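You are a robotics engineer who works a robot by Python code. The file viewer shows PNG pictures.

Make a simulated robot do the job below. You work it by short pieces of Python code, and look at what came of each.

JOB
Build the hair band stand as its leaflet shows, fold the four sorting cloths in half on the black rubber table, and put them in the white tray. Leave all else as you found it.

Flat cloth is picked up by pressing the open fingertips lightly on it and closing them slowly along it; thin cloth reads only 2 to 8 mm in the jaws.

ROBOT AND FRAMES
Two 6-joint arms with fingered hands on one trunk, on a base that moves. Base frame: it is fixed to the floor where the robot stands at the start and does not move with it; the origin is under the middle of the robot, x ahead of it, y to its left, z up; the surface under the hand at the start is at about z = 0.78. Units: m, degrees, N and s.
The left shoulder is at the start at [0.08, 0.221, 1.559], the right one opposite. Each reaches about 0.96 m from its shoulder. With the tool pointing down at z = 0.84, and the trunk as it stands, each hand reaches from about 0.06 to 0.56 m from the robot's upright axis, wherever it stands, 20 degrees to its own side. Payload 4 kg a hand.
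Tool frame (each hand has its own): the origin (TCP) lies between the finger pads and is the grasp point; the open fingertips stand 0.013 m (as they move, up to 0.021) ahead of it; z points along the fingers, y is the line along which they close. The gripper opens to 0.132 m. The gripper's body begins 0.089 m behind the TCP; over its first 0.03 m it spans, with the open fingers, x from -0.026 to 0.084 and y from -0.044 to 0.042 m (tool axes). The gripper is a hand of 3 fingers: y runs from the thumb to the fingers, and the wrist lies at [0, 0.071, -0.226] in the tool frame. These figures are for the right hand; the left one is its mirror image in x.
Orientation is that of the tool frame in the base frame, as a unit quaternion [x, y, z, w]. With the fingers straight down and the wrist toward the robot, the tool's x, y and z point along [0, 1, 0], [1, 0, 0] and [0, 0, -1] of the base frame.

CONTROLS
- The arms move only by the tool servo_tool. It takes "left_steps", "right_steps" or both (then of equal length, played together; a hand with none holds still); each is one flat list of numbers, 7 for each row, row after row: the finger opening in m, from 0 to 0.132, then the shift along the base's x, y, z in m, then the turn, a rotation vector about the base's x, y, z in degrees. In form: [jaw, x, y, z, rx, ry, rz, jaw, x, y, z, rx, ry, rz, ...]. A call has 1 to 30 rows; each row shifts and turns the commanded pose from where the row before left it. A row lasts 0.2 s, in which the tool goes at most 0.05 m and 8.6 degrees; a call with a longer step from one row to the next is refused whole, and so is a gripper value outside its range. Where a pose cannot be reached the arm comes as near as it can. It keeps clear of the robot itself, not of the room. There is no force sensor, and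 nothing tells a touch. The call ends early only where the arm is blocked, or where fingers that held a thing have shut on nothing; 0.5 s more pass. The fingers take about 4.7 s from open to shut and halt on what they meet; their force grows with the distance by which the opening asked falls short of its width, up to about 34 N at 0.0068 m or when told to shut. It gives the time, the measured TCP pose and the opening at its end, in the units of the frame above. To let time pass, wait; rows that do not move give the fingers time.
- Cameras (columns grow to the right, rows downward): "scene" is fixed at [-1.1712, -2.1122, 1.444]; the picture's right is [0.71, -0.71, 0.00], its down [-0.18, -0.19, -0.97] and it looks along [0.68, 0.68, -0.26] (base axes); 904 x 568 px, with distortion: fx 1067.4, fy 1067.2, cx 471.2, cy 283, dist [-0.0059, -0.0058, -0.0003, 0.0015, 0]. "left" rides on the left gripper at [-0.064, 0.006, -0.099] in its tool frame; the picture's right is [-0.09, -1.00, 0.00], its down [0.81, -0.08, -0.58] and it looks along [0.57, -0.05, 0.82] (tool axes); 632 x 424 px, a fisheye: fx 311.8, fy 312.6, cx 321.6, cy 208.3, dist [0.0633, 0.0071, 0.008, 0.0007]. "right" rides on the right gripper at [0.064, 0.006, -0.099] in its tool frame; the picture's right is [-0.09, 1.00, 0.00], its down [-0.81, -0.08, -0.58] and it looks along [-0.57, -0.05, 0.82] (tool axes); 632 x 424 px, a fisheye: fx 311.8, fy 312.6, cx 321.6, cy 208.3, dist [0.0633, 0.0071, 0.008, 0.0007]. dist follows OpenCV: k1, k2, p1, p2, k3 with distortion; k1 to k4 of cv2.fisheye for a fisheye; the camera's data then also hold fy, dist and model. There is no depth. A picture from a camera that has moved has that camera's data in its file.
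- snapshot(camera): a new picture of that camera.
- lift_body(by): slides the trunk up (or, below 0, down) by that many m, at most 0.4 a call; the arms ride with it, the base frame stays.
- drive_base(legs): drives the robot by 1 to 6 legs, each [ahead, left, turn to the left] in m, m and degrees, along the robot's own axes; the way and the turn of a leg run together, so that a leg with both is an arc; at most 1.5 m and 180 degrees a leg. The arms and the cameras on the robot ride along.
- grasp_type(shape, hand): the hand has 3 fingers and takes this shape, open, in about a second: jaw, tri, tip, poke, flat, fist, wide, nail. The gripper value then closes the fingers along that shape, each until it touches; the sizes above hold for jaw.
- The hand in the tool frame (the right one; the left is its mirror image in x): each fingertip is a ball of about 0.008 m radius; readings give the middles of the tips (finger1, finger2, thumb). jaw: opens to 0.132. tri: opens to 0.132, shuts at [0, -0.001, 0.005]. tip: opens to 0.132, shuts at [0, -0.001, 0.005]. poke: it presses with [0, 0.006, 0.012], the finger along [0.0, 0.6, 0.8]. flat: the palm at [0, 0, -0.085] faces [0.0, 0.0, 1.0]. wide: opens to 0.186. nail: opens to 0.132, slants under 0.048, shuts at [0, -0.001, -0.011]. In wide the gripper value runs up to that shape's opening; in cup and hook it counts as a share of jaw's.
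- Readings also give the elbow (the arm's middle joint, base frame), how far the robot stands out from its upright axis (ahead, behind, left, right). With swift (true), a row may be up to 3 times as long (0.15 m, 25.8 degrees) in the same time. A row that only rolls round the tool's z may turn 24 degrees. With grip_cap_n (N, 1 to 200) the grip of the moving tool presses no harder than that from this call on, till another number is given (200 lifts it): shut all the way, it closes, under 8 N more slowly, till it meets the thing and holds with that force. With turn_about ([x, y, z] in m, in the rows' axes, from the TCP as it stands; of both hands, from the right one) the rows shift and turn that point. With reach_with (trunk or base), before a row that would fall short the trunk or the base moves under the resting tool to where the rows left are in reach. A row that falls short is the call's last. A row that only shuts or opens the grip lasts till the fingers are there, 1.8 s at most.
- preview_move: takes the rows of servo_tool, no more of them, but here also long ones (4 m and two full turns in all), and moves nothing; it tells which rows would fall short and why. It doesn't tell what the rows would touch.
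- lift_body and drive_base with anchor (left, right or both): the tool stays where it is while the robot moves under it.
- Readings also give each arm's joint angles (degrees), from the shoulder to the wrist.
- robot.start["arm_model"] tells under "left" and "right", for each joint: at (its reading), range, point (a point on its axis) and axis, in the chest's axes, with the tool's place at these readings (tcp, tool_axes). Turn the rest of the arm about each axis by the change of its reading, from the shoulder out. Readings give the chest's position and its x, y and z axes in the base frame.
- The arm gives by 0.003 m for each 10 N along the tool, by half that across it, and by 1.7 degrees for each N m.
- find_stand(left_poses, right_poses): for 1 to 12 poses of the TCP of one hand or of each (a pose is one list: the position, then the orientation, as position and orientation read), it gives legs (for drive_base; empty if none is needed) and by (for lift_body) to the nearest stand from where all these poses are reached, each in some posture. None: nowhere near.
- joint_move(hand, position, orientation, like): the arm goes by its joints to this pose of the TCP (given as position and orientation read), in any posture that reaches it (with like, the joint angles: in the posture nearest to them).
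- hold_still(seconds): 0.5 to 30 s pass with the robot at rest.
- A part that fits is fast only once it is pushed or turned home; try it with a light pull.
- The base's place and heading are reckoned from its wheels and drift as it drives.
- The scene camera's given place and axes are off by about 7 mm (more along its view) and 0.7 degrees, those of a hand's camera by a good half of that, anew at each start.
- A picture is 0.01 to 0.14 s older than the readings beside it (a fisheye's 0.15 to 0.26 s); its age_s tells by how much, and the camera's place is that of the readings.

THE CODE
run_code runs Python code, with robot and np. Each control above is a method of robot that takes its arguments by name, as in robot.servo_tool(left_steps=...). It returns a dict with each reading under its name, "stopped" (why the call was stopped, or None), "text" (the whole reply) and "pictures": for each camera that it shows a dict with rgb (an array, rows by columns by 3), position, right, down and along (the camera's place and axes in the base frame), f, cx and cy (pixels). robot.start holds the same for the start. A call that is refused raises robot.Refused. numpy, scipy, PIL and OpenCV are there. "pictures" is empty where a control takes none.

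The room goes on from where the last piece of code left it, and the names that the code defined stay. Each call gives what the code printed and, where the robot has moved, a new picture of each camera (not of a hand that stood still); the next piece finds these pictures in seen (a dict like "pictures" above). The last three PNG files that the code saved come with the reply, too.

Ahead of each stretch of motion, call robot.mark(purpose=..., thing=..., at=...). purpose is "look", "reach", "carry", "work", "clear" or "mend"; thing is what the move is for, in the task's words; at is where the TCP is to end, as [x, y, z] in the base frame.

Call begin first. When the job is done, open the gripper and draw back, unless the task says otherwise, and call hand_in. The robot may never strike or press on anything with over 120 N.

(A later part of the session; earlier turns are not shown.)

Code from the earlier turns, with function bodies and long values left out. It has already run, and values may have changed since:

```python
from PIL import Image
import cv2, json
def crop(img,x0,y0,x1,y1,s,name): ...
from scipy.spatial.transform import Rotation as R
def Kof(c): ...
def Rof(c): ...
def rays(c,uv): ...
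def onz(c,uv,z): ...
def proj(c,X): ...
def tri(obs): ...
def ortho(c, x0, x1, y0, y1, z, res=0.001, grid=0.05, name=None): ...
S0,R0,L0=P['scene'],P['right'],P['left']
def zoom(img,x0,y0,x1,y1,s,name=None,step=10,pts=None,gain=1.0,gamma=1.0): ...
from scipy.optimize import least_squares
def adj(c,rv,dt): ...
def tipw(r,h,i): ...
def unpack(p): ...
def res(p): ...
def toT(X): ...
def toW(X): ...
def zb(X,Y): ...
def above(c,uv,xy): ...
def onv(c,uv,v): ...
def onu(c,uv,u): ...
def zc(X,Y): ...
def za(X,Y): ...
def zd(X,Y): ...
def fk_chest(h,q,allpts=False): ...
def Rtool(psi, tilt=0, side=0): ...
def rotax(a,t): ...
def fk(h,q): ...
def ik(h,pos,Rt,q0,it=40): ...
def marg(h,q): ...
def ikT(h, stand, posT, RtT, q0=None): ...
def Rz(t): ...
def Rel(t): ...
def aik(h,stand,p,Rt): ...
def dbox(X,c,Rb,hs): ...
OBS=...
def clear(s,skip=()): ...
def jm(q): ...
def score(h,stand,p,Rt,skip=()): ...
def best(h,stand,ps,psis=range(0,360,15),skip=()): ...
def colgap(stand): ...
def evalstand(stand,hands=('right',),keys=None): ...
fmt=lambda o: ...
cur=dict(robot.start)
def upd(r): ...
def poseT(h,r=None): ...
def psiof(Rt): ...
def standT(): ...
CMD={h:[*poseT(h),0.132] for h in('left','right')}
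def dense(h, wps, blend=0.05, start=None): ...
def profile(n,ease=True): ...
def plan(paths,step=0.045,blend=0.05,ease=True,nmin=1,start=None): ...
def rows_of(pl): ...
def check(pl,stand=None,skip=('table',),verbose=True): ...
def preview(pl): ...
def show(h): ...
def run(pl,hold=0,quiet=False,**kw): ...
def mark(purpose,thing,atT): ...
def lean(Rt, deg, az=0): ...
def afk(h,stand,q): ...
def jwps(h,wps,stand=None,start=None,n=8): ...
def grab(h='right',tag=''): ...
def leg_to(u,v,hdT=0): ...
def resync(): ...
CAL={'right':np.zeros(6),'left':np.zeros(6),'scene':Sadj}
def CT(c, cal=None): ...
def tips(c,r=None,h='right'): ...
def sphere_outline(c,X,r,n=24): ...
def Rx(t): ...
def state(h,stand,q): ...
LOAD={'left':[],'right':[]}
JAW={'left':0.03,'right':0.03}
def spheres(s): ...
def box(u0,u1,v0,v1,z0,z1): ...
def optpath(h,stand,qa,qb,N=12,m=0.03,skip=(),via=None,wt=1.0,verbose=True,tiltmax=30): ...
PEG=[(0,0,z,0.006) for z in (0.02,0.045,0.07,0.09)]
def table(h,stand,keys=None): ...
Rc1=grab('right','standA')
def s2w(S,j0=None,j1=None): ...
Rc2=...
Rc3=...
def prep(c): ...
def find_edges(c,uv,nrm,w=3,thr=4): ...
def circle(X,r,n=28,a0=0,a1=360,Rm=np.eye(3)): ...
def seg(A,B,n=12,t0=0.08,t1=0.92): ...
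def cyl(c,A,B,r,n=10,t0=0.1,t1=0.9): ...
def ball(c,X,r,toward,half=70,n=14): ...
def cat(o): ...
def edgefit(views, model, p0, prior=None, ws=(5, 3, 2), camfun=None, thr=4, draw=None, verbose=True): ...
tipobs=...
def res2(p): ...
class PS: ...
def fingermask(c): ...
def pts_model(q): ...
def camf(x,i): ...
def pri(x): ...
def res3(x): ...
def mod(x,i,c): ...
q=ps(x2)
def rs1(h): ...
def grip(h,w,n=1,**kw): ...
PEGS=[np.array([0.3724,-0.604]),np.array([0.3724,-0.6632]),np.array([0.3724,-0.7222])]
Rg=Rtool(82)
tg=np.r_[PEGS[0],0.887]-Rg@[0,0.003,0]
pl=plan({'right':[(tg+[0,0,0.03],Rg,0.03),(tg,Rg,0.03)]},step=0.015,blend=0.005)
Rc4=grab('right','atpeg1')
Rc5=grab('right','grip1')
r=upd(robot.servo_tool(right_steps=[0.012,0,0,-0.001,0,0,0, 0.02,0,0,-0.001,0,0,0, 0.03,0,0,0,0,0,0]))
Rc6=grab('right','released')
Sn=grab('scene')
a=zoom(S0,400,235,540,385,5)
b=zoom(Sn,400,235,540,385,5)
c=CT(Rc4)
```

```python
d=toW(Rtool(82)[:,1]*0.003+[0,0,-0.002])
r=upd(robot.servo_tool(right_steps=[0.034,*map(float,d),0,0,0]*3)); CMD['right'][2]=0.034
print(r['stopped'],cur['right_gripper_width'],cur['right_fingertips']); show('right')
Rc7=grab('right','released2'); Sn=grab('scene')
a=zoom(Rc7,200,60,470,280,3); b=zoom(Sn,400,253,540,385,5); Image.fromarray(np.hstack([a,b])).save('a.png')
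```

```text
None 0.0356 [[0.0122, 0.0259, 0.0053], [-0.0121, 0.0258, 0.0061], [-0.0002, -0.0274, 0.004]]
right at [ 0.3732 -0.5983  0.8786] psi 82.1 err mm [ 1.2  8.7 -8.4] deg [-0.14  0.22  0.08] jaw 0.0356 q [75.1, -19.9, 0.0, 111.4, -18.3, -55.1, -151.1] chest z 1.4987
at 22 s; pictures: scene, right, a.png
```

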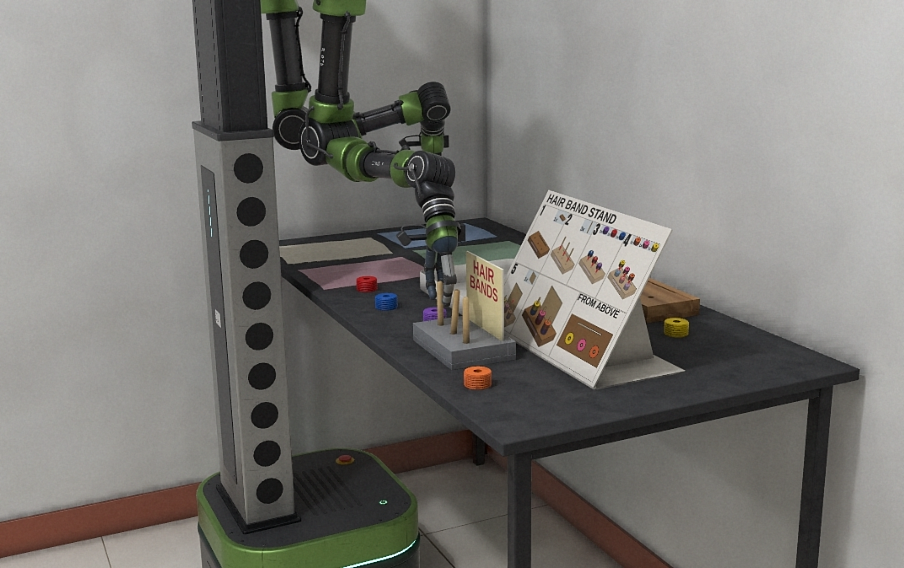

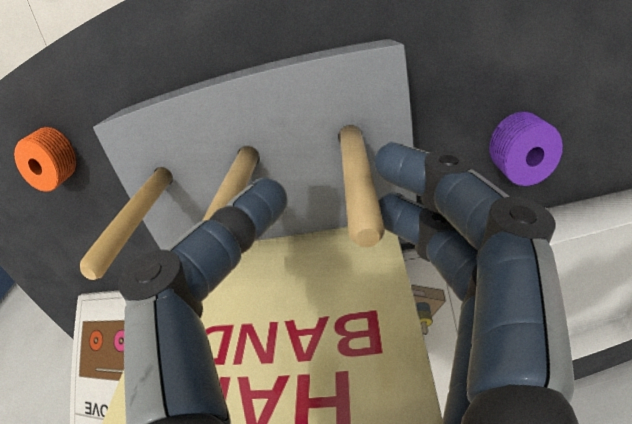

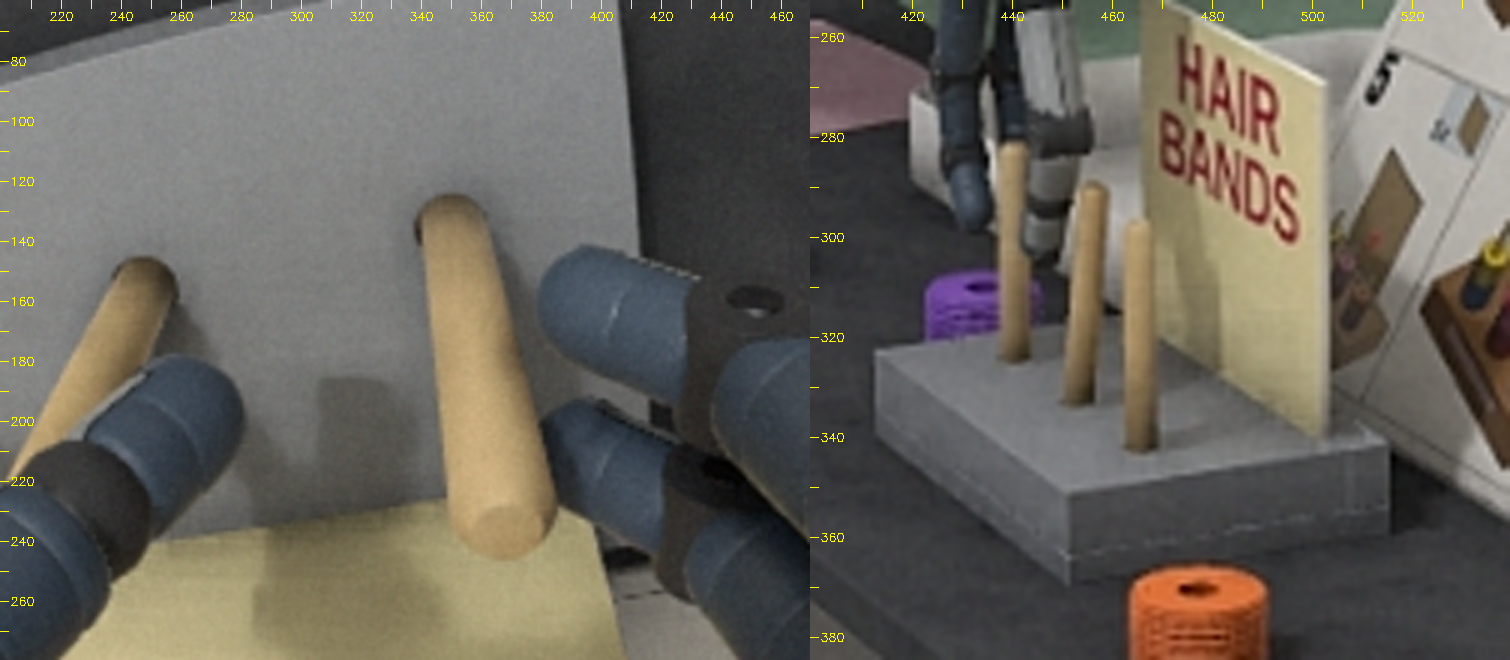

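```python
c=CT(Rc7); ft=onz(c,[(349.5,136),(247.5,155.5),(162.5,177)],0.815); print(ft, onz(c,[(367.5,236),(91,270)],0.902))
CMD['right'][0]=CMD['right'][0]+[0,0,-0.002]+toT(d)*3
def fine(h,p,Rt=None,jaw=None,step=0.012,via=(),hold=0,**kw):
    # move so that the MEASURED pose ends at p
    rs1(h); pl=plan({h:list(via)+[(p,Rt,jaw)]},step=step,blend=0.004); return run(pl,hold=hold,**kw)
tg=np.r_[ft[0][:2],0.886]-Rg@[0,0.0034,0]
mark('reach','first peg',tg); fine('right',tg,Rg,0.022)
grip('right',0.0025,grip_cap_n=8)
Rc8=grab('right','grip1b'); show('right')
zoom(Rc8,200,60,470,280,4,'a.png')
```

```text
[[ 0.3749 -0.587   0.815 ]
 [ 0.3731 -0.6476  0.815 ]
 [ 0.3727 -0.7088  0.815 ]] [[ 0.3751 -0.587   0.902 ]
 [ 0.3707 -0.7047  0.902 ]]
right at [ 0.3746 -0.5897  0.886 ] psi 82.0 err mm [ 0.2  0.6 -0. ] deg [ 0.16 -0.45 -0.03] jaw 0.0223 q [74.8, -21.1, 0.0, 113.6, -17.6, -56.2, -151.2] chest z 1.4987
grip 0.0028 [[0.0126, 0.0075, 0.0054], [-0.0118, 0.0067, 0.0053], [0.0005, -0.009, 0.0018]] None [ 0.3747 -0.59    0.8859]
right at [ 0.3747 -0.59    0.8859] psi 82.0 err mm [ 0.3  0.3 -0.1] deg [ 0.16 -0.45 -0.03] jaw 0.0028 q [74.8, -21.1, 0.0, 113.6, -17.6, -56.2, -151.2] chest z 1.4987
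at 24 s; pictures: scene, right, a.png
```

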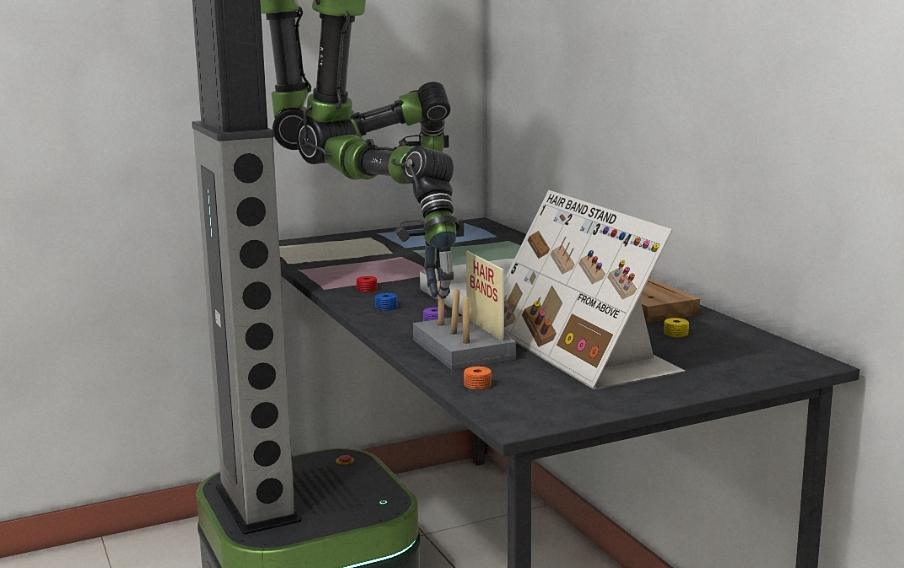

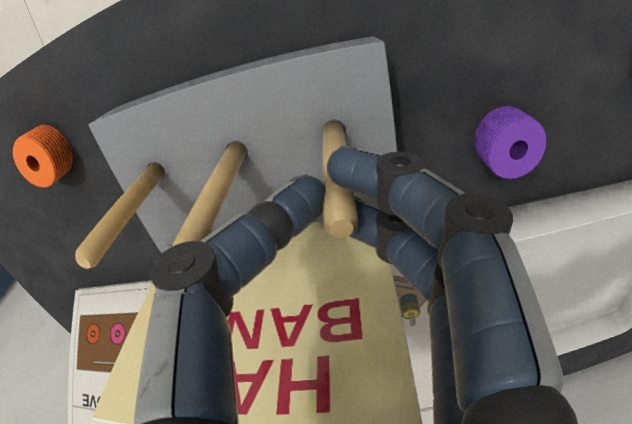

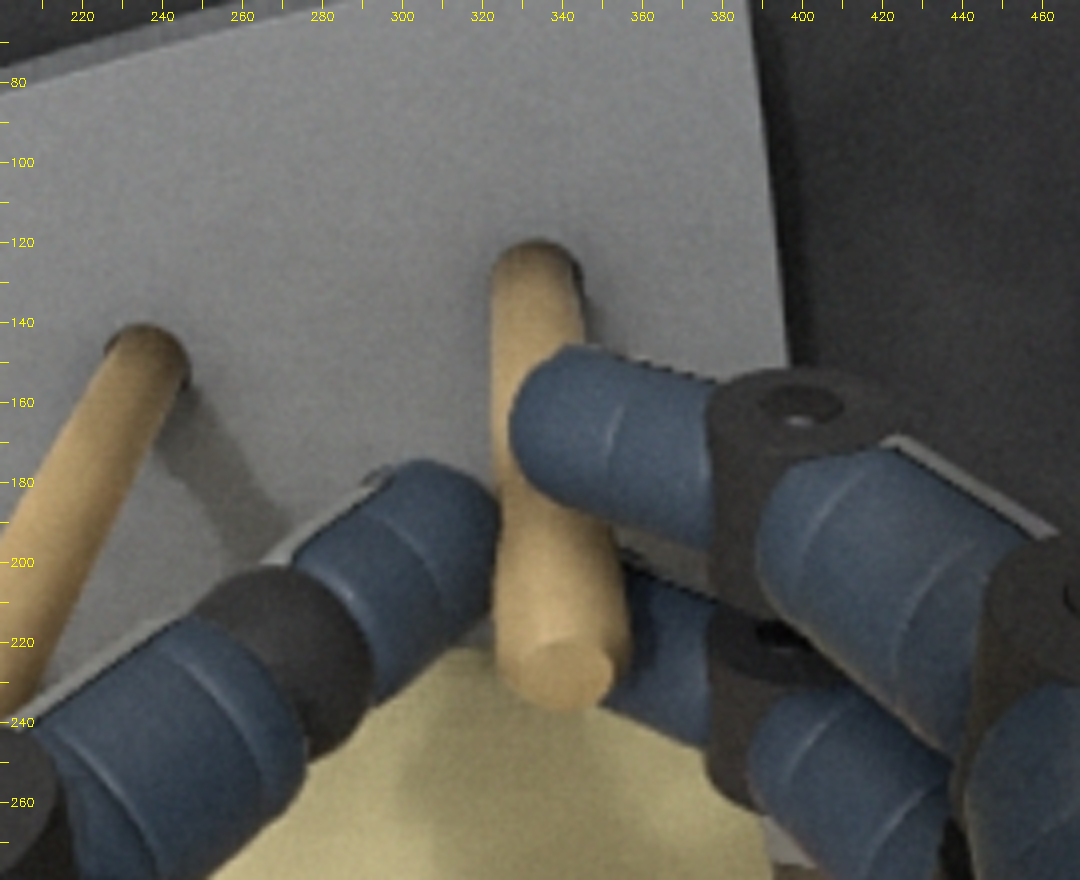

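```python
mark('carry','first peg',tg+[0,0,0.045])
pl=plan({'right':[(CMD['right'][0]+[0,0,0.045],None,0.0025)]},step=0.012); run(pl)
print(cur['right_fingertips'])
Rc9=grab('right','peg1up'); Sn=grab('scene')
a=zoom(Rc9,260,70,420,260,5); b=zoom(Sn,400,230,500,349,8); Image.fromarray(np.hstack([a,b[:950]])).save('a.png')
```

```text
right at [ 0.3746 -0.5897  0.9305] psi 82.1 err mm [ 0.2  0.6 -0.5] deg [ 0.16 -0.45  0.08] jaw 0.0028 q [74.8, -21.2, 0.0, 121.1, -16.4, -63.3, -153.7] chest z 1.4987
[[0.0126, 0.0075, 0.0054], [-0.0118, 0.0067, 0.0053], [0.0005, -0.009, 0.0018]]
at 26 s; pictures: scene, right, a.png
```

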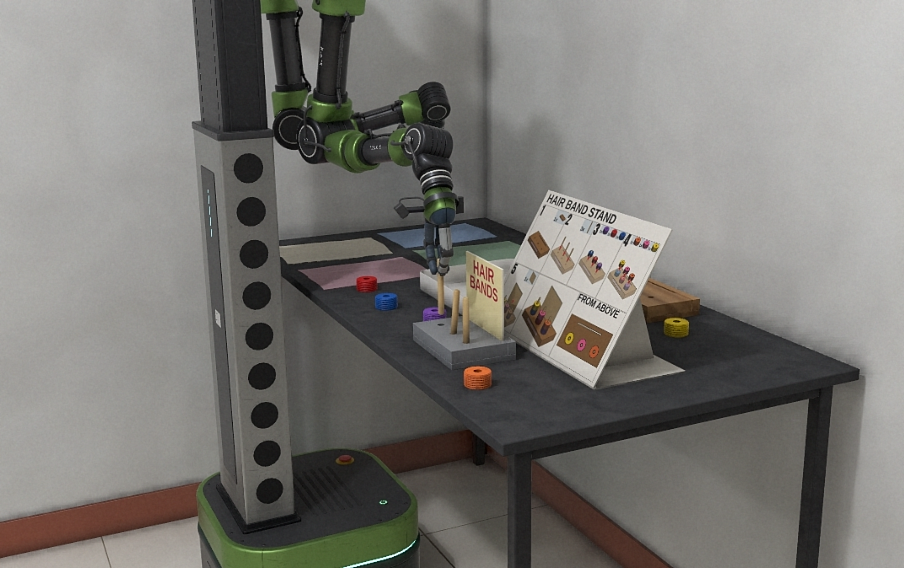

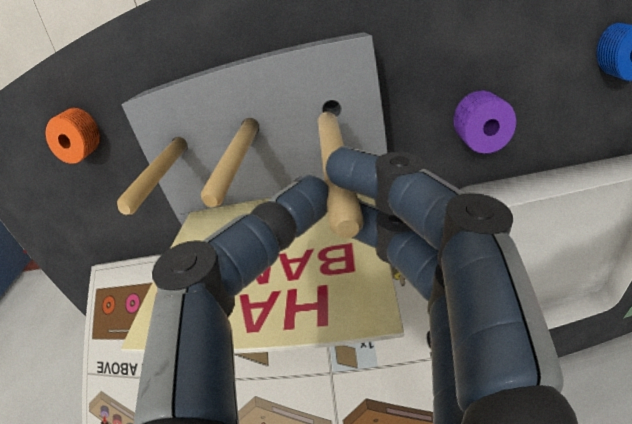

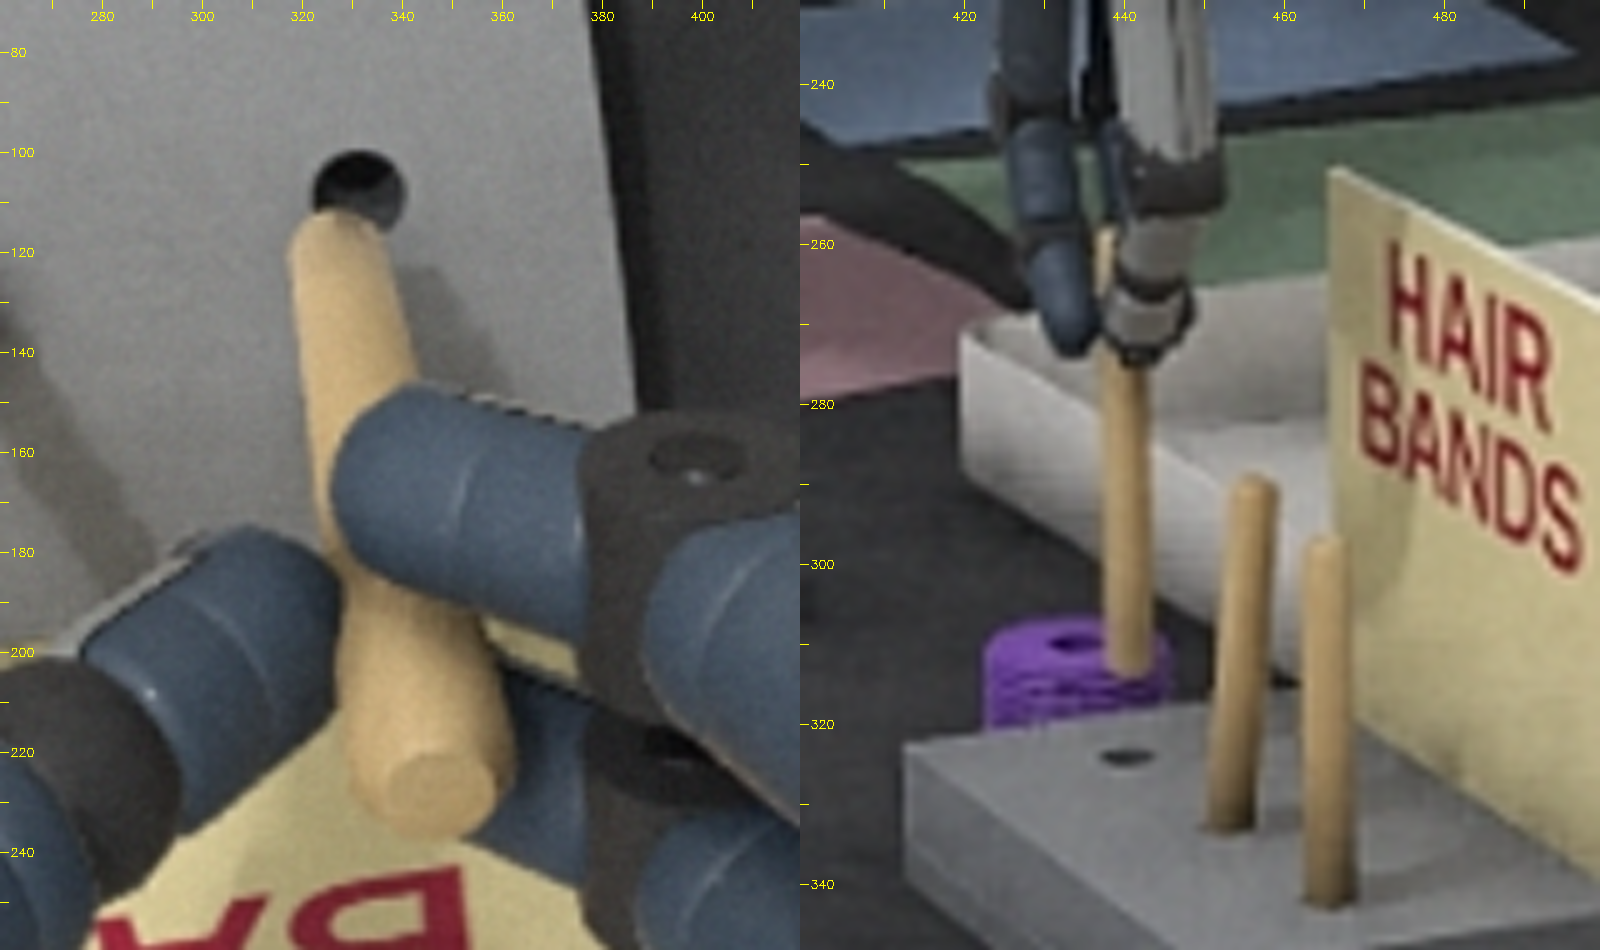

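```python
V=[Rc2,Rc3,Rc4,Rc7,Rc9]
for v in V: v['mask']=fingermask(v)
def ringc(c,xy,z,ro,ri,zt=None):
    d=np.array(xy)-c['position'][:2]; a=np.degrees(np.arctan2(d[1],d[0])); o=[circle(np.r_[xy,z],ri,14),circle(np.r_[xy,z],ro,14,a-75,a+85)]
    if zt is not None: o.append(circle(np.r_[xy,zt],ro,8,a+130,a+240))
    return cat(o)
dd=dict(cal=CAL['right'],fs=0.)
for i in range(len(V)): dd['n%d'%i]=np.zeros(6)
dd.update(zh=0.815,hc0=[0.393,-0.6645],hc1=[0.394,-0.649],hs=[0.065,0.0955],ha0=0.003,ha1=-0.015,p=[0.3724,-0.6035,0.3724,-0.6632,0.3724,-0.7222],rp=0.0059,pu=[0.414,-0.4645],orr=[0.337,-0.828],zr=0.807,ro=0.0233,ri=0.0072,h1=[0.3749,-0.587],rh=0.0066)
ps=PS(dd); n0=ps.i[ps.k.index('zh')]
def camf(x,i):
    q=ps(x); c=CT(V[i],q['cal']+q['n%d'%i]); c['f']=c['f']*(1+q['fs']); c['fy']=c['fy']*(1+q['fs']); return c
def Hq(q,i):
    k='0' if i<3 else '1'; return lambda a,b: np.r_[q['hc'+k],q['zh']]+Rz(q['ha'+k])@[a*q['hs'][0],b*q['hs'][1],0]
o4=[(0,'nl',(207.8,32)),(1,'nl',(361.5,36.2)),(0,'nr',(41.3,120)),(1,'nr',(120.8,112.2)),(0,'fl',(259,163.3)),(1,'fl',(387.5,198.2)),(3,'nl',(404,44)),(3,'nr',(93.5,127.5)),(4,'nl',(372,34.5)),(4,'nr',(121,104)),
(0,'or',(7,152)),(1,'or',(75,140)),(3,'or',(35.5,166)),(4,'or',(64.5,141)),(0,'pu',(345.5,83.5)),(1,'pu',(501,124)),(3,'pu',(535,156)),(4,'pu',(491.5,127)),(2,'or',(49,160)),(2,'pu',(539,150))]
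def pri(x):
    q=ps(x); c=camf(x,0); r=[]
    for t,uv in tipobs: r+=list((proj(c,V[0]['pose'][0]+V[0]['pose'][1]@t)[0]-uv)/1.5)
    return np.r_[r,q['cal'][:3]/np.radians(0.3),q['cal'][3:]/0.003,q['fs']/0.005,np.concatenate([np.r_[q['n%d'%i][:3]/np.radians(0.05),q['n%d'%i][3:]/0.0003] for i in range(len(V))]),(x-ps.x)[n0:]/0.02]
def res4(x):
    q=ps(x); cs_=[camf(x,i) for i in range(len(V))]; r=[]
    for i,n,uv in o4:
        H=Hq(q,i); X_={'nl':H(-1,1),'nr':H(-1,-1),'fl':H(1,1),'or':np.r_[q['orr'],q['zr']],'pu':np.r_[q['pu'],q['zr']]}[n]; r+=list((proj(cs_[i],X_)[0]-uv)/0.8)
    return np.r_[r,pri(x)]
so=least_squares(res4,ps.x,loss='soft_l1',x_scale=1e-3); x1=so.x; print(np.round(res4(x1)[:40],1))
def mod(x,i,c):
    q=ps(x); H=Hq(q,i); o=[seg(H(-1,-1),H(0.2,-1),8),ringc(c,q['pu'],q['zr'],q['ro'],q['ri']),ringc(c,q['orr'],q['zr'],q['ro'],q['ri'])]
    o.append(seg(H(-1,1),H(-1,-1),16))
    if i>0: o.append(seg(H(-1,1),H(0.3,1),8))
    if i<3:
        for k in range(3): o.append(cyl(c,np.r_[q['p'][2*k:2*k+2],q['zh']],np.r_[q['p'][2*k:2*k+2],0.9],q['rp']))
    if i==4: o.append(circle(np.r_[q['h1'],q['zh']],q['rh'],14,60,270))
    return cat(o)
x2,sd=edgefit(V,mod,x1,prior=pri,ws=(2.5,2,1.5),camfun=camf,draw='a.png')
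q=ps(x2); qs=ps(sd)
for k,v in q.items(): print(k,np.round(v,4),np.round(qs[k],4))
```

```text
[-1.6  0.1  0.6  0.7 -0.4  1.2 -0.8 -1.7  0.5 -0.1  0.7 -0.2  0.1 -0.3 -0.1 -0.1 -0.8  0.4  1.8 -0.2  1.9  1.1  0.5 -2.  -0.9  0.8  0.5 -0.7  0.9 -1.5  0.9
  2.1 -0.5  0.  -2.  -1.  -1.3  0.2 -0.   0.2]
edges 574 median px 0.12 90% 0.40
cal [ 0.0066 -0.0038 -0.0066 -0.0027  0.0003 -0.0031] [0.0019 0.0021 0.0025 0.0005 0.0005 0.0013]
fs 0.0066 0.0031
n0 [-0.0002  0.0015 -0.0024  0.0002  0.0002  0.    ] [0.0008 0.0007 0.0007 0.0003 0.0003 0.0003]
n1 [ 0.0001  0.0013  0.0044  0.0009  0.0002 -0.0006] [0.0007 0.0006 0.0006 0.0002 0.0002 0.0002]
n2 [-0.0009 -0.0014 -0.0008 -0.0002  0.0007 -0.001 ] [0.0008 0.0006 0.0005 0.0002 0.0002 0.0002]
n3 [ 0.0001 -0.0012 -0.0009 -0.0005 -0.0001  0.0004] [0.0008 0.0006 0.0005 0.0002 0.0002 0.0002]
n4 [ 0.0011 -0.0003 -0.0005 -0.0004 -0.0009  0.0012] [0.0008 0.0006 0.0006 0.0002 0.0002 0.0002]
zh 0.8158 0.0014
hc0 [ 0.3933 -0.6628] [0.0115 0.0006]
hc1 [ 0.3926 -0.6477] [0.0115 0.0006]
hs [0.0654 0.0947] [0.0115 0.0004]
ha0 0.0044 0.0032
ha1 -0.0224 0.0032
p [ 0.3727 -0.603   0.3727 -0.6629  0.3729 -0.7224] [0.0007 0.0005 0.0008 0.0006 0.0009 0.0007]
rp 0.006 0.0
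pu [ 0.4144 -0.4642] [0.0007 0.0006]
orr [ 0.3356 -0.8283] [0.0012 0.0011]
zr 0.8053 0.0013
ro 0.0229 0.0001
ri 0.0072 0.0001
h1 [ 0.3734 -0.5874] [0.0008 0.0005]
rh 0.0065 0.0002
at 26 s; pictures: a.png
```

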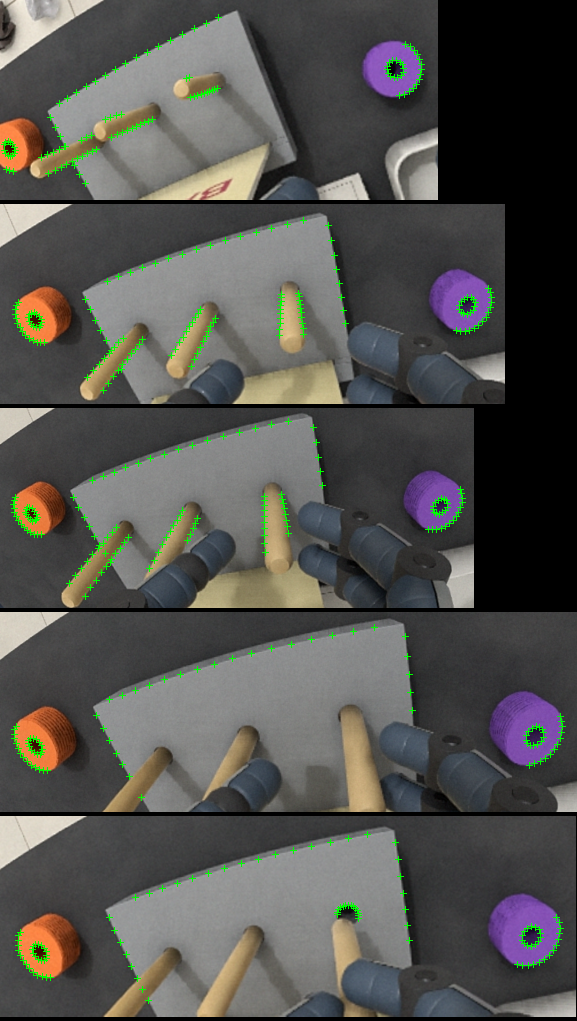

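```python
def pri(x):
    q=ps(x); c=CT(V[0],q['cal']); r=[]
    for t,uv in tipobs: r+=list((proj(c,V[0]['pose'][0]+V[0]['pose'][1]@t)[0]-uv)/1.5)
    return np.r_[r,q['cal'][:3]/np.radians(0.3),q['cal'][3:]/0.003,q['fs']/0.0005,np.concatenate([np.r_[q['n%d'%i][:3]/np.radians(0.2),q['n%d'%i][3:]/0.0005] for i in range(len(V))]),(x-ps.x)[n0:]/0.02]
x2,sd=edgefit(V,mod,x2,prior=pri,ws=(2,1.5),camfun=camf)
q=ps(x2); qs=ps(sd)
for k,v in q.items(): print(k,np.round(v,4),np.round(qs[k],4))
CAL['right']=q['cal'].copy(); QH=q
# camera in tool frame, as told, per view
for v in V:
    c=CT(v,np.zeros(6)); p,Rt=v['pose']; print(Rt.T@(c['position']-p),np.degrees(R.from_matrix(Rt.T@Rof(c)).as_rotvec()))
```

```text
edges 570 median px 0.09 90% 0.27
cal [ 0.0023 -0.0047 -0.0054 -0.0022 -0.     -0.0021] [0.0023 0.0027 0.0035 0.0005 0.0005 0.0013]
fs -0.0 0.0005
n0 [-0.0003  0.0039 -0.0052  0.0002  0.     -0.    ] [0.0023 0.0018 0.0017 0.0005 0.0005 0.0004]
n1 [ 0.0011  0.0005  0.0061  0.0007  0.0004 -0.0008] [0.002  0.0017 0.0016 0.0003 0.0004 0.0003]
n2 [-0.0022 -0.0023 -0.0007 -0.0002  0.0004 -0.0011] [0.0021 0.0017 0.0016 0.0003 0.0004 0.0003]
n3 [ 0.0002 -0.0024 -0.001  -0.0004 -0.0002  0.0005] [0.0024 0.0017 0.0016 0.0004 0.0004 0.0003]
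n4 [ 0.0026 -0.0014 -0.0008 -0.0003 -0.0007  0.0014] [0.0022 0.0017 0.0016 0.0004 0.0004 0.0003]
zh 0.8148 0.0016
hc0 [ 0.3937 -0.6634] [0.0115 0.0007]
hc1 [ 0.3931 -0.6482] [0.0115 0.0007]
hs [0.0655 0.0956] [0.0116 0.0005]
ha0 0.0018 0.0043
ha1 -0.0251 0.0043
p [ 0.3732 -0.6029  0.3732 -0.6633  0.3734 -0.7237] [0.0008 0.0005 0.0009 0.0006 0.001  0.0008]
rp 0.006 0.0
pu [ 0.4152 -0.4636] [0.001  0.0008]
orr [ 0.3353 -0.8297] [0.0013 0.0013]
zr 0.8052 0.0015
ro 0.0231 0.0001
ri 0.0073 0.0001
h1 [ 0.3743 -0.5873] [0.0009 0.0005]
rh 0.0065 0.0002
[ 0.0646  0.0053 -0.0991] [-26.5005 -29.0939  92.0383]
[ 0.0648  0.0052 -0.0989] [-26.5707 -29.0126  91.9126]
[ 0.0646  0.0053 -0.0989] [-26.5272 -29.0979  91.898 ]
[ 0.0647  0.0054 -0.0989] [-26.5329 -29.0719  92.021 ]
[ 0.0645  0.0053 -0.0991] [-26.4354 -29.0469  92.0132]
at 26 s; pictures: none, as the robot has not moved
```

```python
def CTool(v,cal=None):
    c=CT(v,cal); p,Rt=v['pose']; d=dict(c); d['position']=Rt.T@(c['position']-p)
    for a in('right','down','along'): d[a]=Rt.T@c[a]
    return d
PL=0.111
def pegmodel(x):
    T=x[:3]; a=np.array([x[3],x[4],1.]); a/=np.linalg.norm(a); return T,a
def frame_z(a):
    e1=np.cross([0,1,0],a); e1/=np.linalg.norm(e1); return np.array([e1,np.cross(a,e1),a]).T
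def fitpeg(v,x0=None,draw='a.png',L=None,ws=(6,3,1.5)):
    c=CTool(v); vv=dict(v); m=np.zeros(v['rgb'].shape[:2],np.uint8)
    cv2.fillPoly(m,[np.int32([(323,168),(328,152),(342,143),(380,150),(380,205),(335,190)]),np.int32([(300,172),(322,177),(329,190),(327,203),(300,220)])],1); vv['mask']=m>0
    def mod(x,i,c):
        T,a=pegmodel(x); F=frame_z(a)
        return cat([cyl(c,T+a*0.003,T+a*(x[5]-0.004),0.006,30,0,1),circle(T,x[6],16,Rm=F),circle(T+a*(x[5]-0.0015),0.006,8,-50,60,Rm=F)])
    x0=np.array([0,0.005,-0.016,0,-0.04,PL,0.0042]) if x0 is None else x0
    pr=lambda x:np.r_[(x[5]-(L or PL))/(0.0003 if L else 0.002),(x[6]-0.0042)/0.001,(x[0]+x[3]*(0.004-x[2]))/0.0007]
    x,sd=edgefit([vv],mod,x0,prior=pr,ws=ws,camfun=lambda p,i:c,thr=2.5,draw=draw)
    T,a=pegmodel(x); print('top',T,'tilt deg',np.degrees(x[3:5]),'L',x[5].round(4),'rt',x[6].round(4),'tip',T+a*x[5],'sd',sd); return x
xp=fitpeg(Rc9)
xq=fitpeg(Rc8,np.array([0,0.003,-0.016,0,0,0.089,0.0042]),draw='b.png',L=0.0885)
```

```text
edges 60 median px 0.12 90% 0.35
top [-0.0008  0.0051 -0.0181] tilt deg [ 0.7336 -3.1386] L 0.1105 rt 0.004 tip [ 0.0007 -0.0009  0.0922] sd [0.0006 0.0001 0.0007 0.0072 0.0012 0.0017 0.0001]
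edges 56 median px 0.15 90% 0.59
top [-0.0011  0.0031 -0.0173] tilt deg [ 2.1825 -0.3366] L 0.0885 rt 0.0041 tip [0.0023 0.0026 0.0712] sd [0.0005 0.0001 0.0006 0.0044 0.0013 0.0003 0.0001]
at 26 s; pictures: a.png, b.png
```

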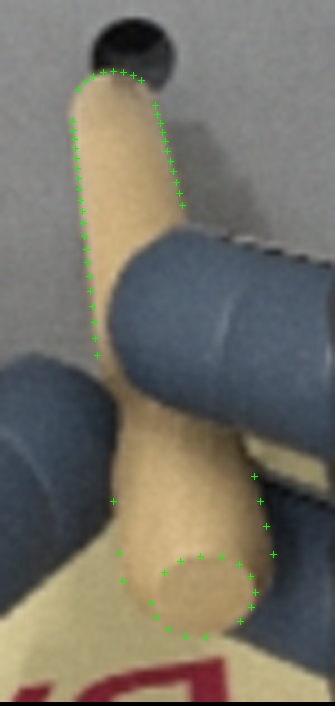

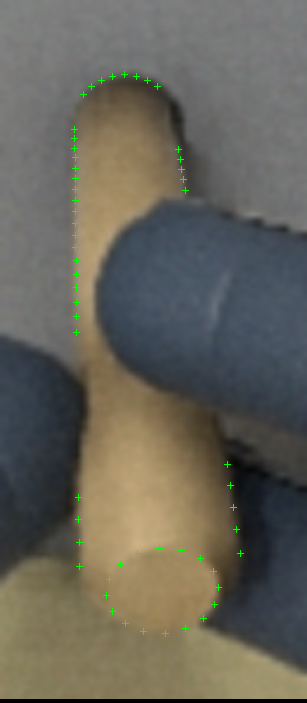

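```python
OBS['sign']=box(0.434,0.441,-0.725,-0.568,0.81,0.952); OBS['holder']=box(0.326,0.46,-0.745,-0.552,0.78,0.815)
ZB=0.815
hh=onz(CT(Rc1),[(113.5,174.5),(51.5,153)],ZB); HOLES=[hh[0],hh[1],2*hh[1]-hh[0]]; print(HOLES)
def align(a,b):
    v=np.cross(a,b); return R.from_rotvec(v/max(np.linalg.norm(v),1e-12)*np.arcsin(np.linalg.norm(v))).as_matrix()
def pegpose(x,hole,dz,psi):
    T,a=pegmodel(x); Rt=Rtool(psi)@align(a,np.array([0,0,1.])); return np.array(hole)+[0,0,dz]-Rt@(T+a*x[5]),Rt
stand=standT(); LOAD['right']=PEG; JAW['right']=0.004
def route(h,p,Rt,via=None,**kw):
    stand=standT(); a=aik(h,stand,*CMD[h][:2]); b=aik(h,stand,p,Rt)
    return optpath(h,stand,a['q'],b['q'],via=[aik(h,stand,*v)['q'] for v in via] if via else None,**kw)
p,Rt=pegpose(xp,HOLES[2],0.03,115)
S=route('right',p,Rt,via=[((0.6,-0.40,0.98),Rtool(110))],m=0.035,N=14,wt=2)
print(np.array([[*s['p'],psiof(s['Rt']),np.degrees(np.arccos(min(1,-s['Rt'][2,2])))] for s in S]).round(3))
pl=plan({'right':s2w(S[1:])},blend=0.012,step=0.04); check(pl); r=preview(pl)
```

```text
[array([ 0.848 , -0.4463,  0.815 ]), array([ 0.8467, -0.5309,  0.815 ]), array([ 0.8454, -0.6156,  0.815 ])]
cost 0.056 len 0.63 jlen [66. 54.  0. 81. 10. 64. 35.] leaflet 0.034 sign 0.034 holder 0.045 base 0.035 col 0.034 joint 8.973
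[[  0.374  -0.59    0.931  82.      0.   ]
 [  0.38   -0.57    0.955  84.607   9.568]
 [  0.399  -0.547   0.976  89.902  14.758]
 [  0.431  -0.522   0.989  98.452  17.37 ]
 [  0.469  -0.498   0.997 108.471  17.912]
 [  0.509  -0.473   1.001 118.785  16.191]
 [  0.549  -0.452   1.002 128.207  13.297]
 [  0.589  -0.438   1.001 135.096  10.538]
 [  0.629  -0.438   0.998 137.388   8.431]
 [  0.666  -0.452   0.993 135.67    6.766]
 [  0.702  -0.474   0.987 132.325   5.555]
 [  0.735  -0.501   0.978 128.364   4.446]
 [  0.766  -0.53    0.969 124.48    3.569]
 [  0.795  -0.56    0.958 120.931   3.003]
 [  0.822  -0.59    0.948 117.782   2.804]
 [  0.847  -0.62    0.937 115.02    3.22 ]]
right 20 rows; leaflet 0.032@11 sign 0.029@4 tray 0.055@15 holder 0.020@0 base 0.024@20 col 0.024@0 joint 9.024@8 reach 0.057@20 sing 60.829@20 | max dq 10.0 end [ 30.  33.   0.  57. -23. -61. 138.]
every row is in reach
right fingertips at the last pose, as now bent (base frame): [[0.588, -0.854, 0.932], [0.612, -0.852, 0.932], [0.602, -0.869, 0.933]]
at 26 s; pictures: scene
```

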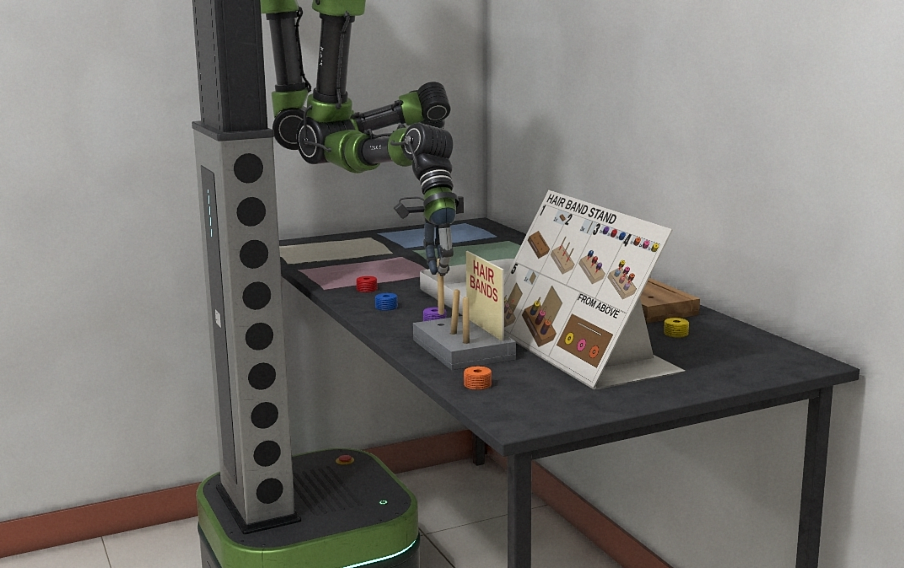

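```python
mark('carry','first peg',p); run(pl)
Rd1=grab('right','overh3'); print(cur['right_fingertips'])
xp=fitpeg(Rd1,xp,draw='b.png')
zoom(Rd1,200,20,470,260,4,'a.png')
```

```text
right at [ 0.8471 -0.6192  0.9366] psi 114.8 err mm [ 0.4  0.3 -0.5] deg [ 0.27 -0.26 -0.26] jaw 0.0026 q [29.9, 32.2, 0.0, 58.4, -22.7, -60.9, -137.9] chest z 1.4987
[[0.0126, 0.0075, 0.0054], [-0.0118, 0.0067, 0.0053], [-0.0004, -0.0076, 0.003]]
edges 57 median px 0.15 90% 0.53
top [-0.0009  0.0056 -0.0173] tilt deg [ 0.5424 -3.1605] L 0.1114 rt 0.004 tip [ 0.0002 -0.0006  0.0939] sd [0.0006 0.0001 0.0007 0.007  0.0012 0.0017 0.0001]
at 31 s; pictures: scene, right, b.png, a.png
```

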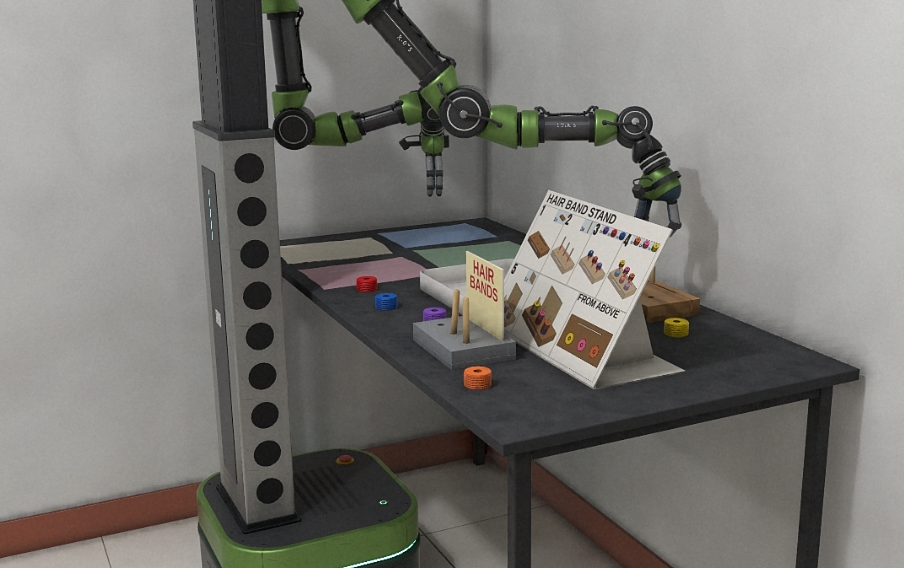

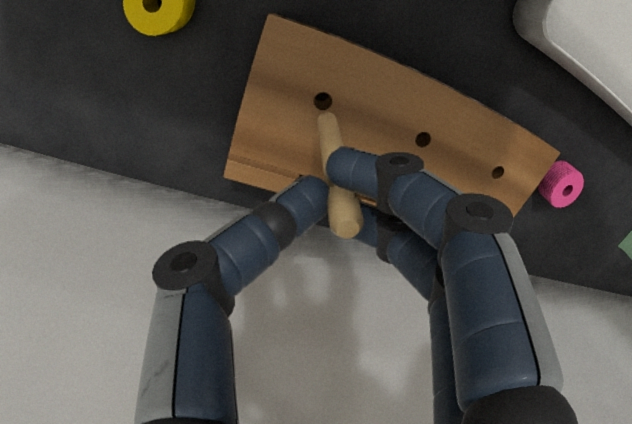

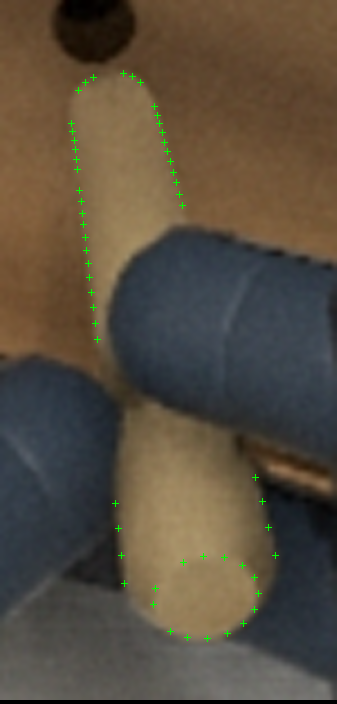

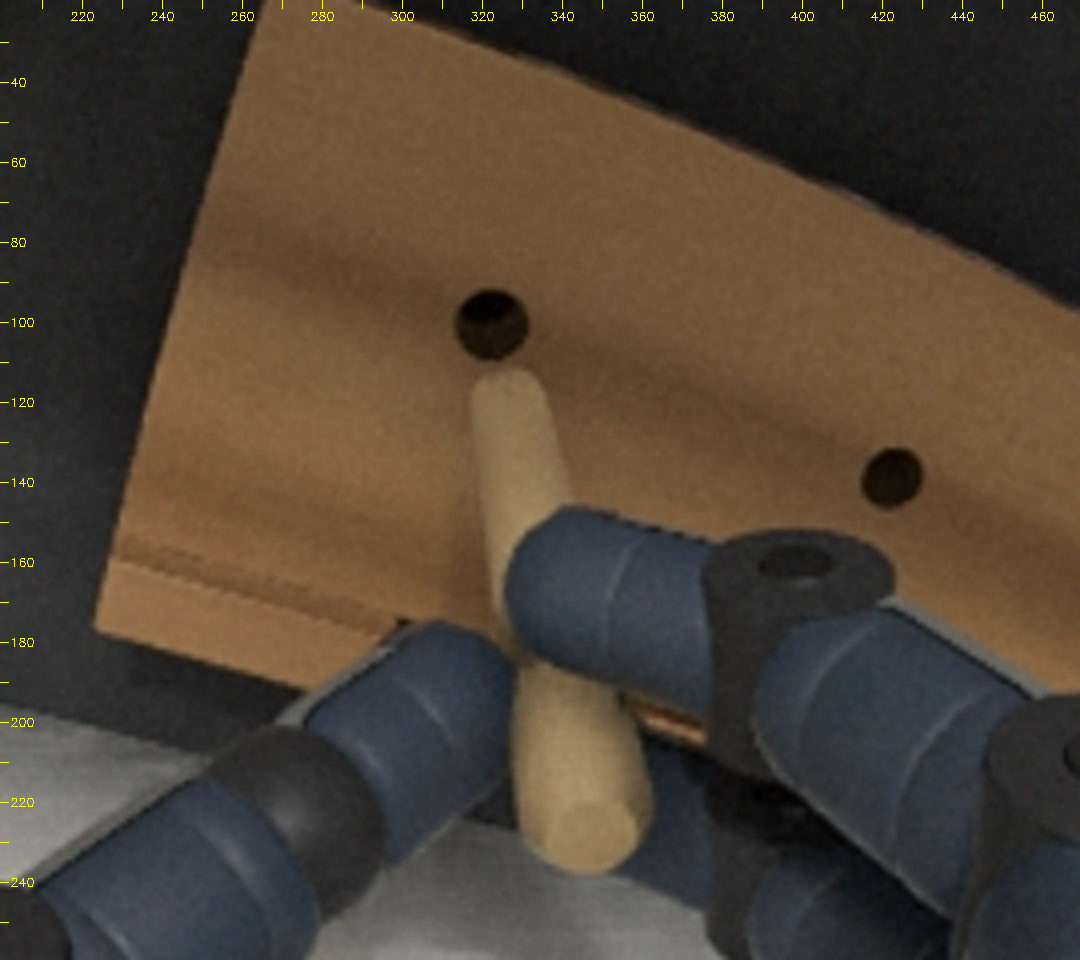

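```python
def blob(v,uv,r=14,fr=0.5):
    x0,y0=int(uv[0])-r,int(uv[1])-r; a=v['rgb'][y0:y0+2*r+1,x0:x0+2*r+1].astype(float).sum(2); bg=np.median(np.r_[a[0],a[-1],a[:,0],a[:,-1]]); lo=np.percentile(a,8)
    w=np.clip((bg-a)/(bg-lo)*2-0.6,0,1); Y,X=np.mgrid[:a.shape[0],:a.shape[1]]; return np.array([x0+(w*X).sum()/w.sum(),y0+(w*Y).sum()/w.sum()])
def basegeo(q):
    Rb=Rz(q['ba']); c2=np.r_[q['h2'],q['zb']]; F=lambda a,b: c2+Rb@[a,b,0]
    return F,[F(0,k*q['sp']) for k in(1,0,-1)]
BASE=dict(h2=[0.8467,-0.531],zb=0.815,ba=-0.02,sp=0.0848,uf=-0.042,ub=0.088,hw=0.14,rh=0.0064)
def fitbase(views,B0,pts,ws=(3,2,1.5),draw='a.png',fix=False,edges=True):
    dd=dict(B0)
    for i in range(len(views)): dd['n%d'%i]=np.zeros(6)
    ps=PS(dd); nb=ps.i[len(B0)]
    cf=lambda x,i: CT(views[i],CAL[views[i]['cam']]+ps(x)['n%d'%i])
    def pri(x):
        q=ps(x); sg=np.r_[0.02,0.02,0.0005 if fix else 0.01,0.1,0.0002 if fix else 0.003,[0.0003 if fix else 0.005]*3,0.0002 if fix else 0.001]
        return np.r_[(x-ps.x)[:nb]/sg,np.concatenate([np.r_[q['n%d'%i][:3]/np.radians(0.22),q['n%d'%i][3:]/0.0006] for i in range(len(views))])]
    def rs(x):
        q=ps(x); F,Hs=basegeo(q); N={'h1':Hs[0],'h2':Hs[1],'h3':Hs[2],'fl':F(q['uf'],q['hw']),'fr':F(q['uf'],-q['hw']),'bl':F(q['ub'],q['hw']),'br':F(q['ub'],-q['hw'])}
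        return np.r_[np.concatenate([(proj(cf(x,i),N[n])[0]-uv)/(0.3 if n[0]=='h' else 1.0) for i,n,uv in pts]),pri(x)]
    so=least_squares(rs,ps.x,x_scale=1e-3,loss='soft_l1'); print('res',np.round(rs(so.x)[:2*len(pts)],1)); q=ps(so.x)
    print({k:np.round(v,4).tolist() for k,v in q.items()}); return {k:q[k] for k in B0},q
pts=[(0,'h1',blob(Rc1,(113.5,174.5),9)),(0,'h2',blob(Rc1,(51.5,153),9)),(0,'bl',(158,246)),(1,'h3',blob(Rd1,(322,100),11)),(1,'h2',blob(Rd1,(422.5,139),12)),(1,'h1',blob(Rd1,(498,172),10)),(1,'fr',(268,14)),(1,'br',(223,176.5)),(1,'fl',(559,153))]
print(pts)
BASE,q=fitbase([Rc1,Rd1],BASE,pts)
c=CT(Rd1); print(onz(c,[p[2] for p in pts[3:6]],BASE['zb']))
T,a=pegmodel(xp); pp,Rt_=Rd1['pose']; print('tip',pp+Rt_@(T+a*xp[5]),'axis',Rt_@a)
print('yellow',onz(c,[(152,3)],0.806),'pink',onz(c,[(567,190)],0.806),onz(CT(Rc1),[(217,191)],0.806))
```

```text
[(0, 'h1', array([113.3492, 174.5483])), (0, 'h2', array([ 50.9573, 152.5855])), (0, 'bl', (158, 246)), (1, 'h3', array([322.4831, 100.7243])), (1, 'h2', array([422.6057, 139.0773])), (1, 'h1', array([497.3595, 171.9455])), (1, 'fr', (268, 14)), (1, 'br', (223, 176.5)), (1, 'fl', (559, 153))]
res [ 0.6 -0.2 -0.3  0.  -2.2  0.2  0.1  0.   0.2 -0.2 -0.4  0.3 -0.6  0.2  0.1  0.   0.4 -0.3]
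{'h2': [0.8444, -0.5314], 'zb': 0.816, 'ba': -0.0196, 'sp': 0.0852, 'uf': -0.0444, 'ub': 0.0846, 'hw': 0.1402, 'rh': 0.0064, 'n0': [0.0017, -0.0015, 0.002, 0.0, -0.0002, -0.0001], 'n1': [-0.0014, 0.0, 0.0001, 0.0, 0.0002, 0.0001]}
[[ 0.8422 -0.6169  0.816 ]
 [ 0.8439 -0.5317  0.816 ]
 [ 0.8454 -0.4465  0.816 ]]
tip [ 0.8466 -0.6142  0.8429] axis [ 0.0078  0.0058 -1.    ]
yellow [[ 0.8088 -0.7537  0.806 ]] pink [[ 0.8334 -0.3317  0.806 ]] [[ 0.8345 -0.3306  0.806 ]]
at 31 s; pictures: none, as the robot has not moved
```

```python
ZB=BASE['zb']
def rel(h,d,Rt=None,jaw=None,step=0.012,hold=0,**kw):
    pl=plan({h:[(CMD[h][0]+np.array(d),Rt,jaw)]},step=step); return run(pl,hold=hold,**kw)
mark('carry','first peg',CMD['right'][0]+[-0.0044,-0.0027,-0.023])
rel('right',[-0.0044,-0.0027,-0.023])
Rd2=grab('right','nearh3')
def holecheck(v,xp,pts,k,name='a.png'):
    B,q=fitbase([v],BASE,[(0,n,uv) for n,uv in pts],fix=True); c=CT(v,CAL[v['cam']]+q['n0']); F,Hs=basegeo(B)
    T,a=pegmodel(xp); ct=CTool(v); Rw=Rof(c)@Rof(ct).T; tipw_=c['position']+Rw@(T+a*xp[5]-ct['position'])
    print('hole-tip mm',np.round((Hs[k]-tipw_)*1000,2),'axis deg',np.round(np.degrees((Rw@a)[:2]),2))
    uv=proj(c,Hs[k])[0]; zoom(v,uv[0]-35,uv[1]-25,uv[0]+35,uv[1]+35,12,name,pts=np.vstack([proj(c,circle(Hs[k],B['rh'],16)[0])]))
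    return Hs[k]-tipw_
zoom(Rd2,200,0,600,260,3,'b.png')
```

```text
right at [ 0.8429 -0.622   0.9135] psi 114.8 err mm [ 0.6  0.2 -0.6] deg [ 0.38 -0.22 -0.26] jaw 0.0026 q [30.3, 32.4, 0.0, 54.2, -23.4, -57.1, -136.6] chest z 1.4987
at 32 s; pictures: scene, right, b.png
```

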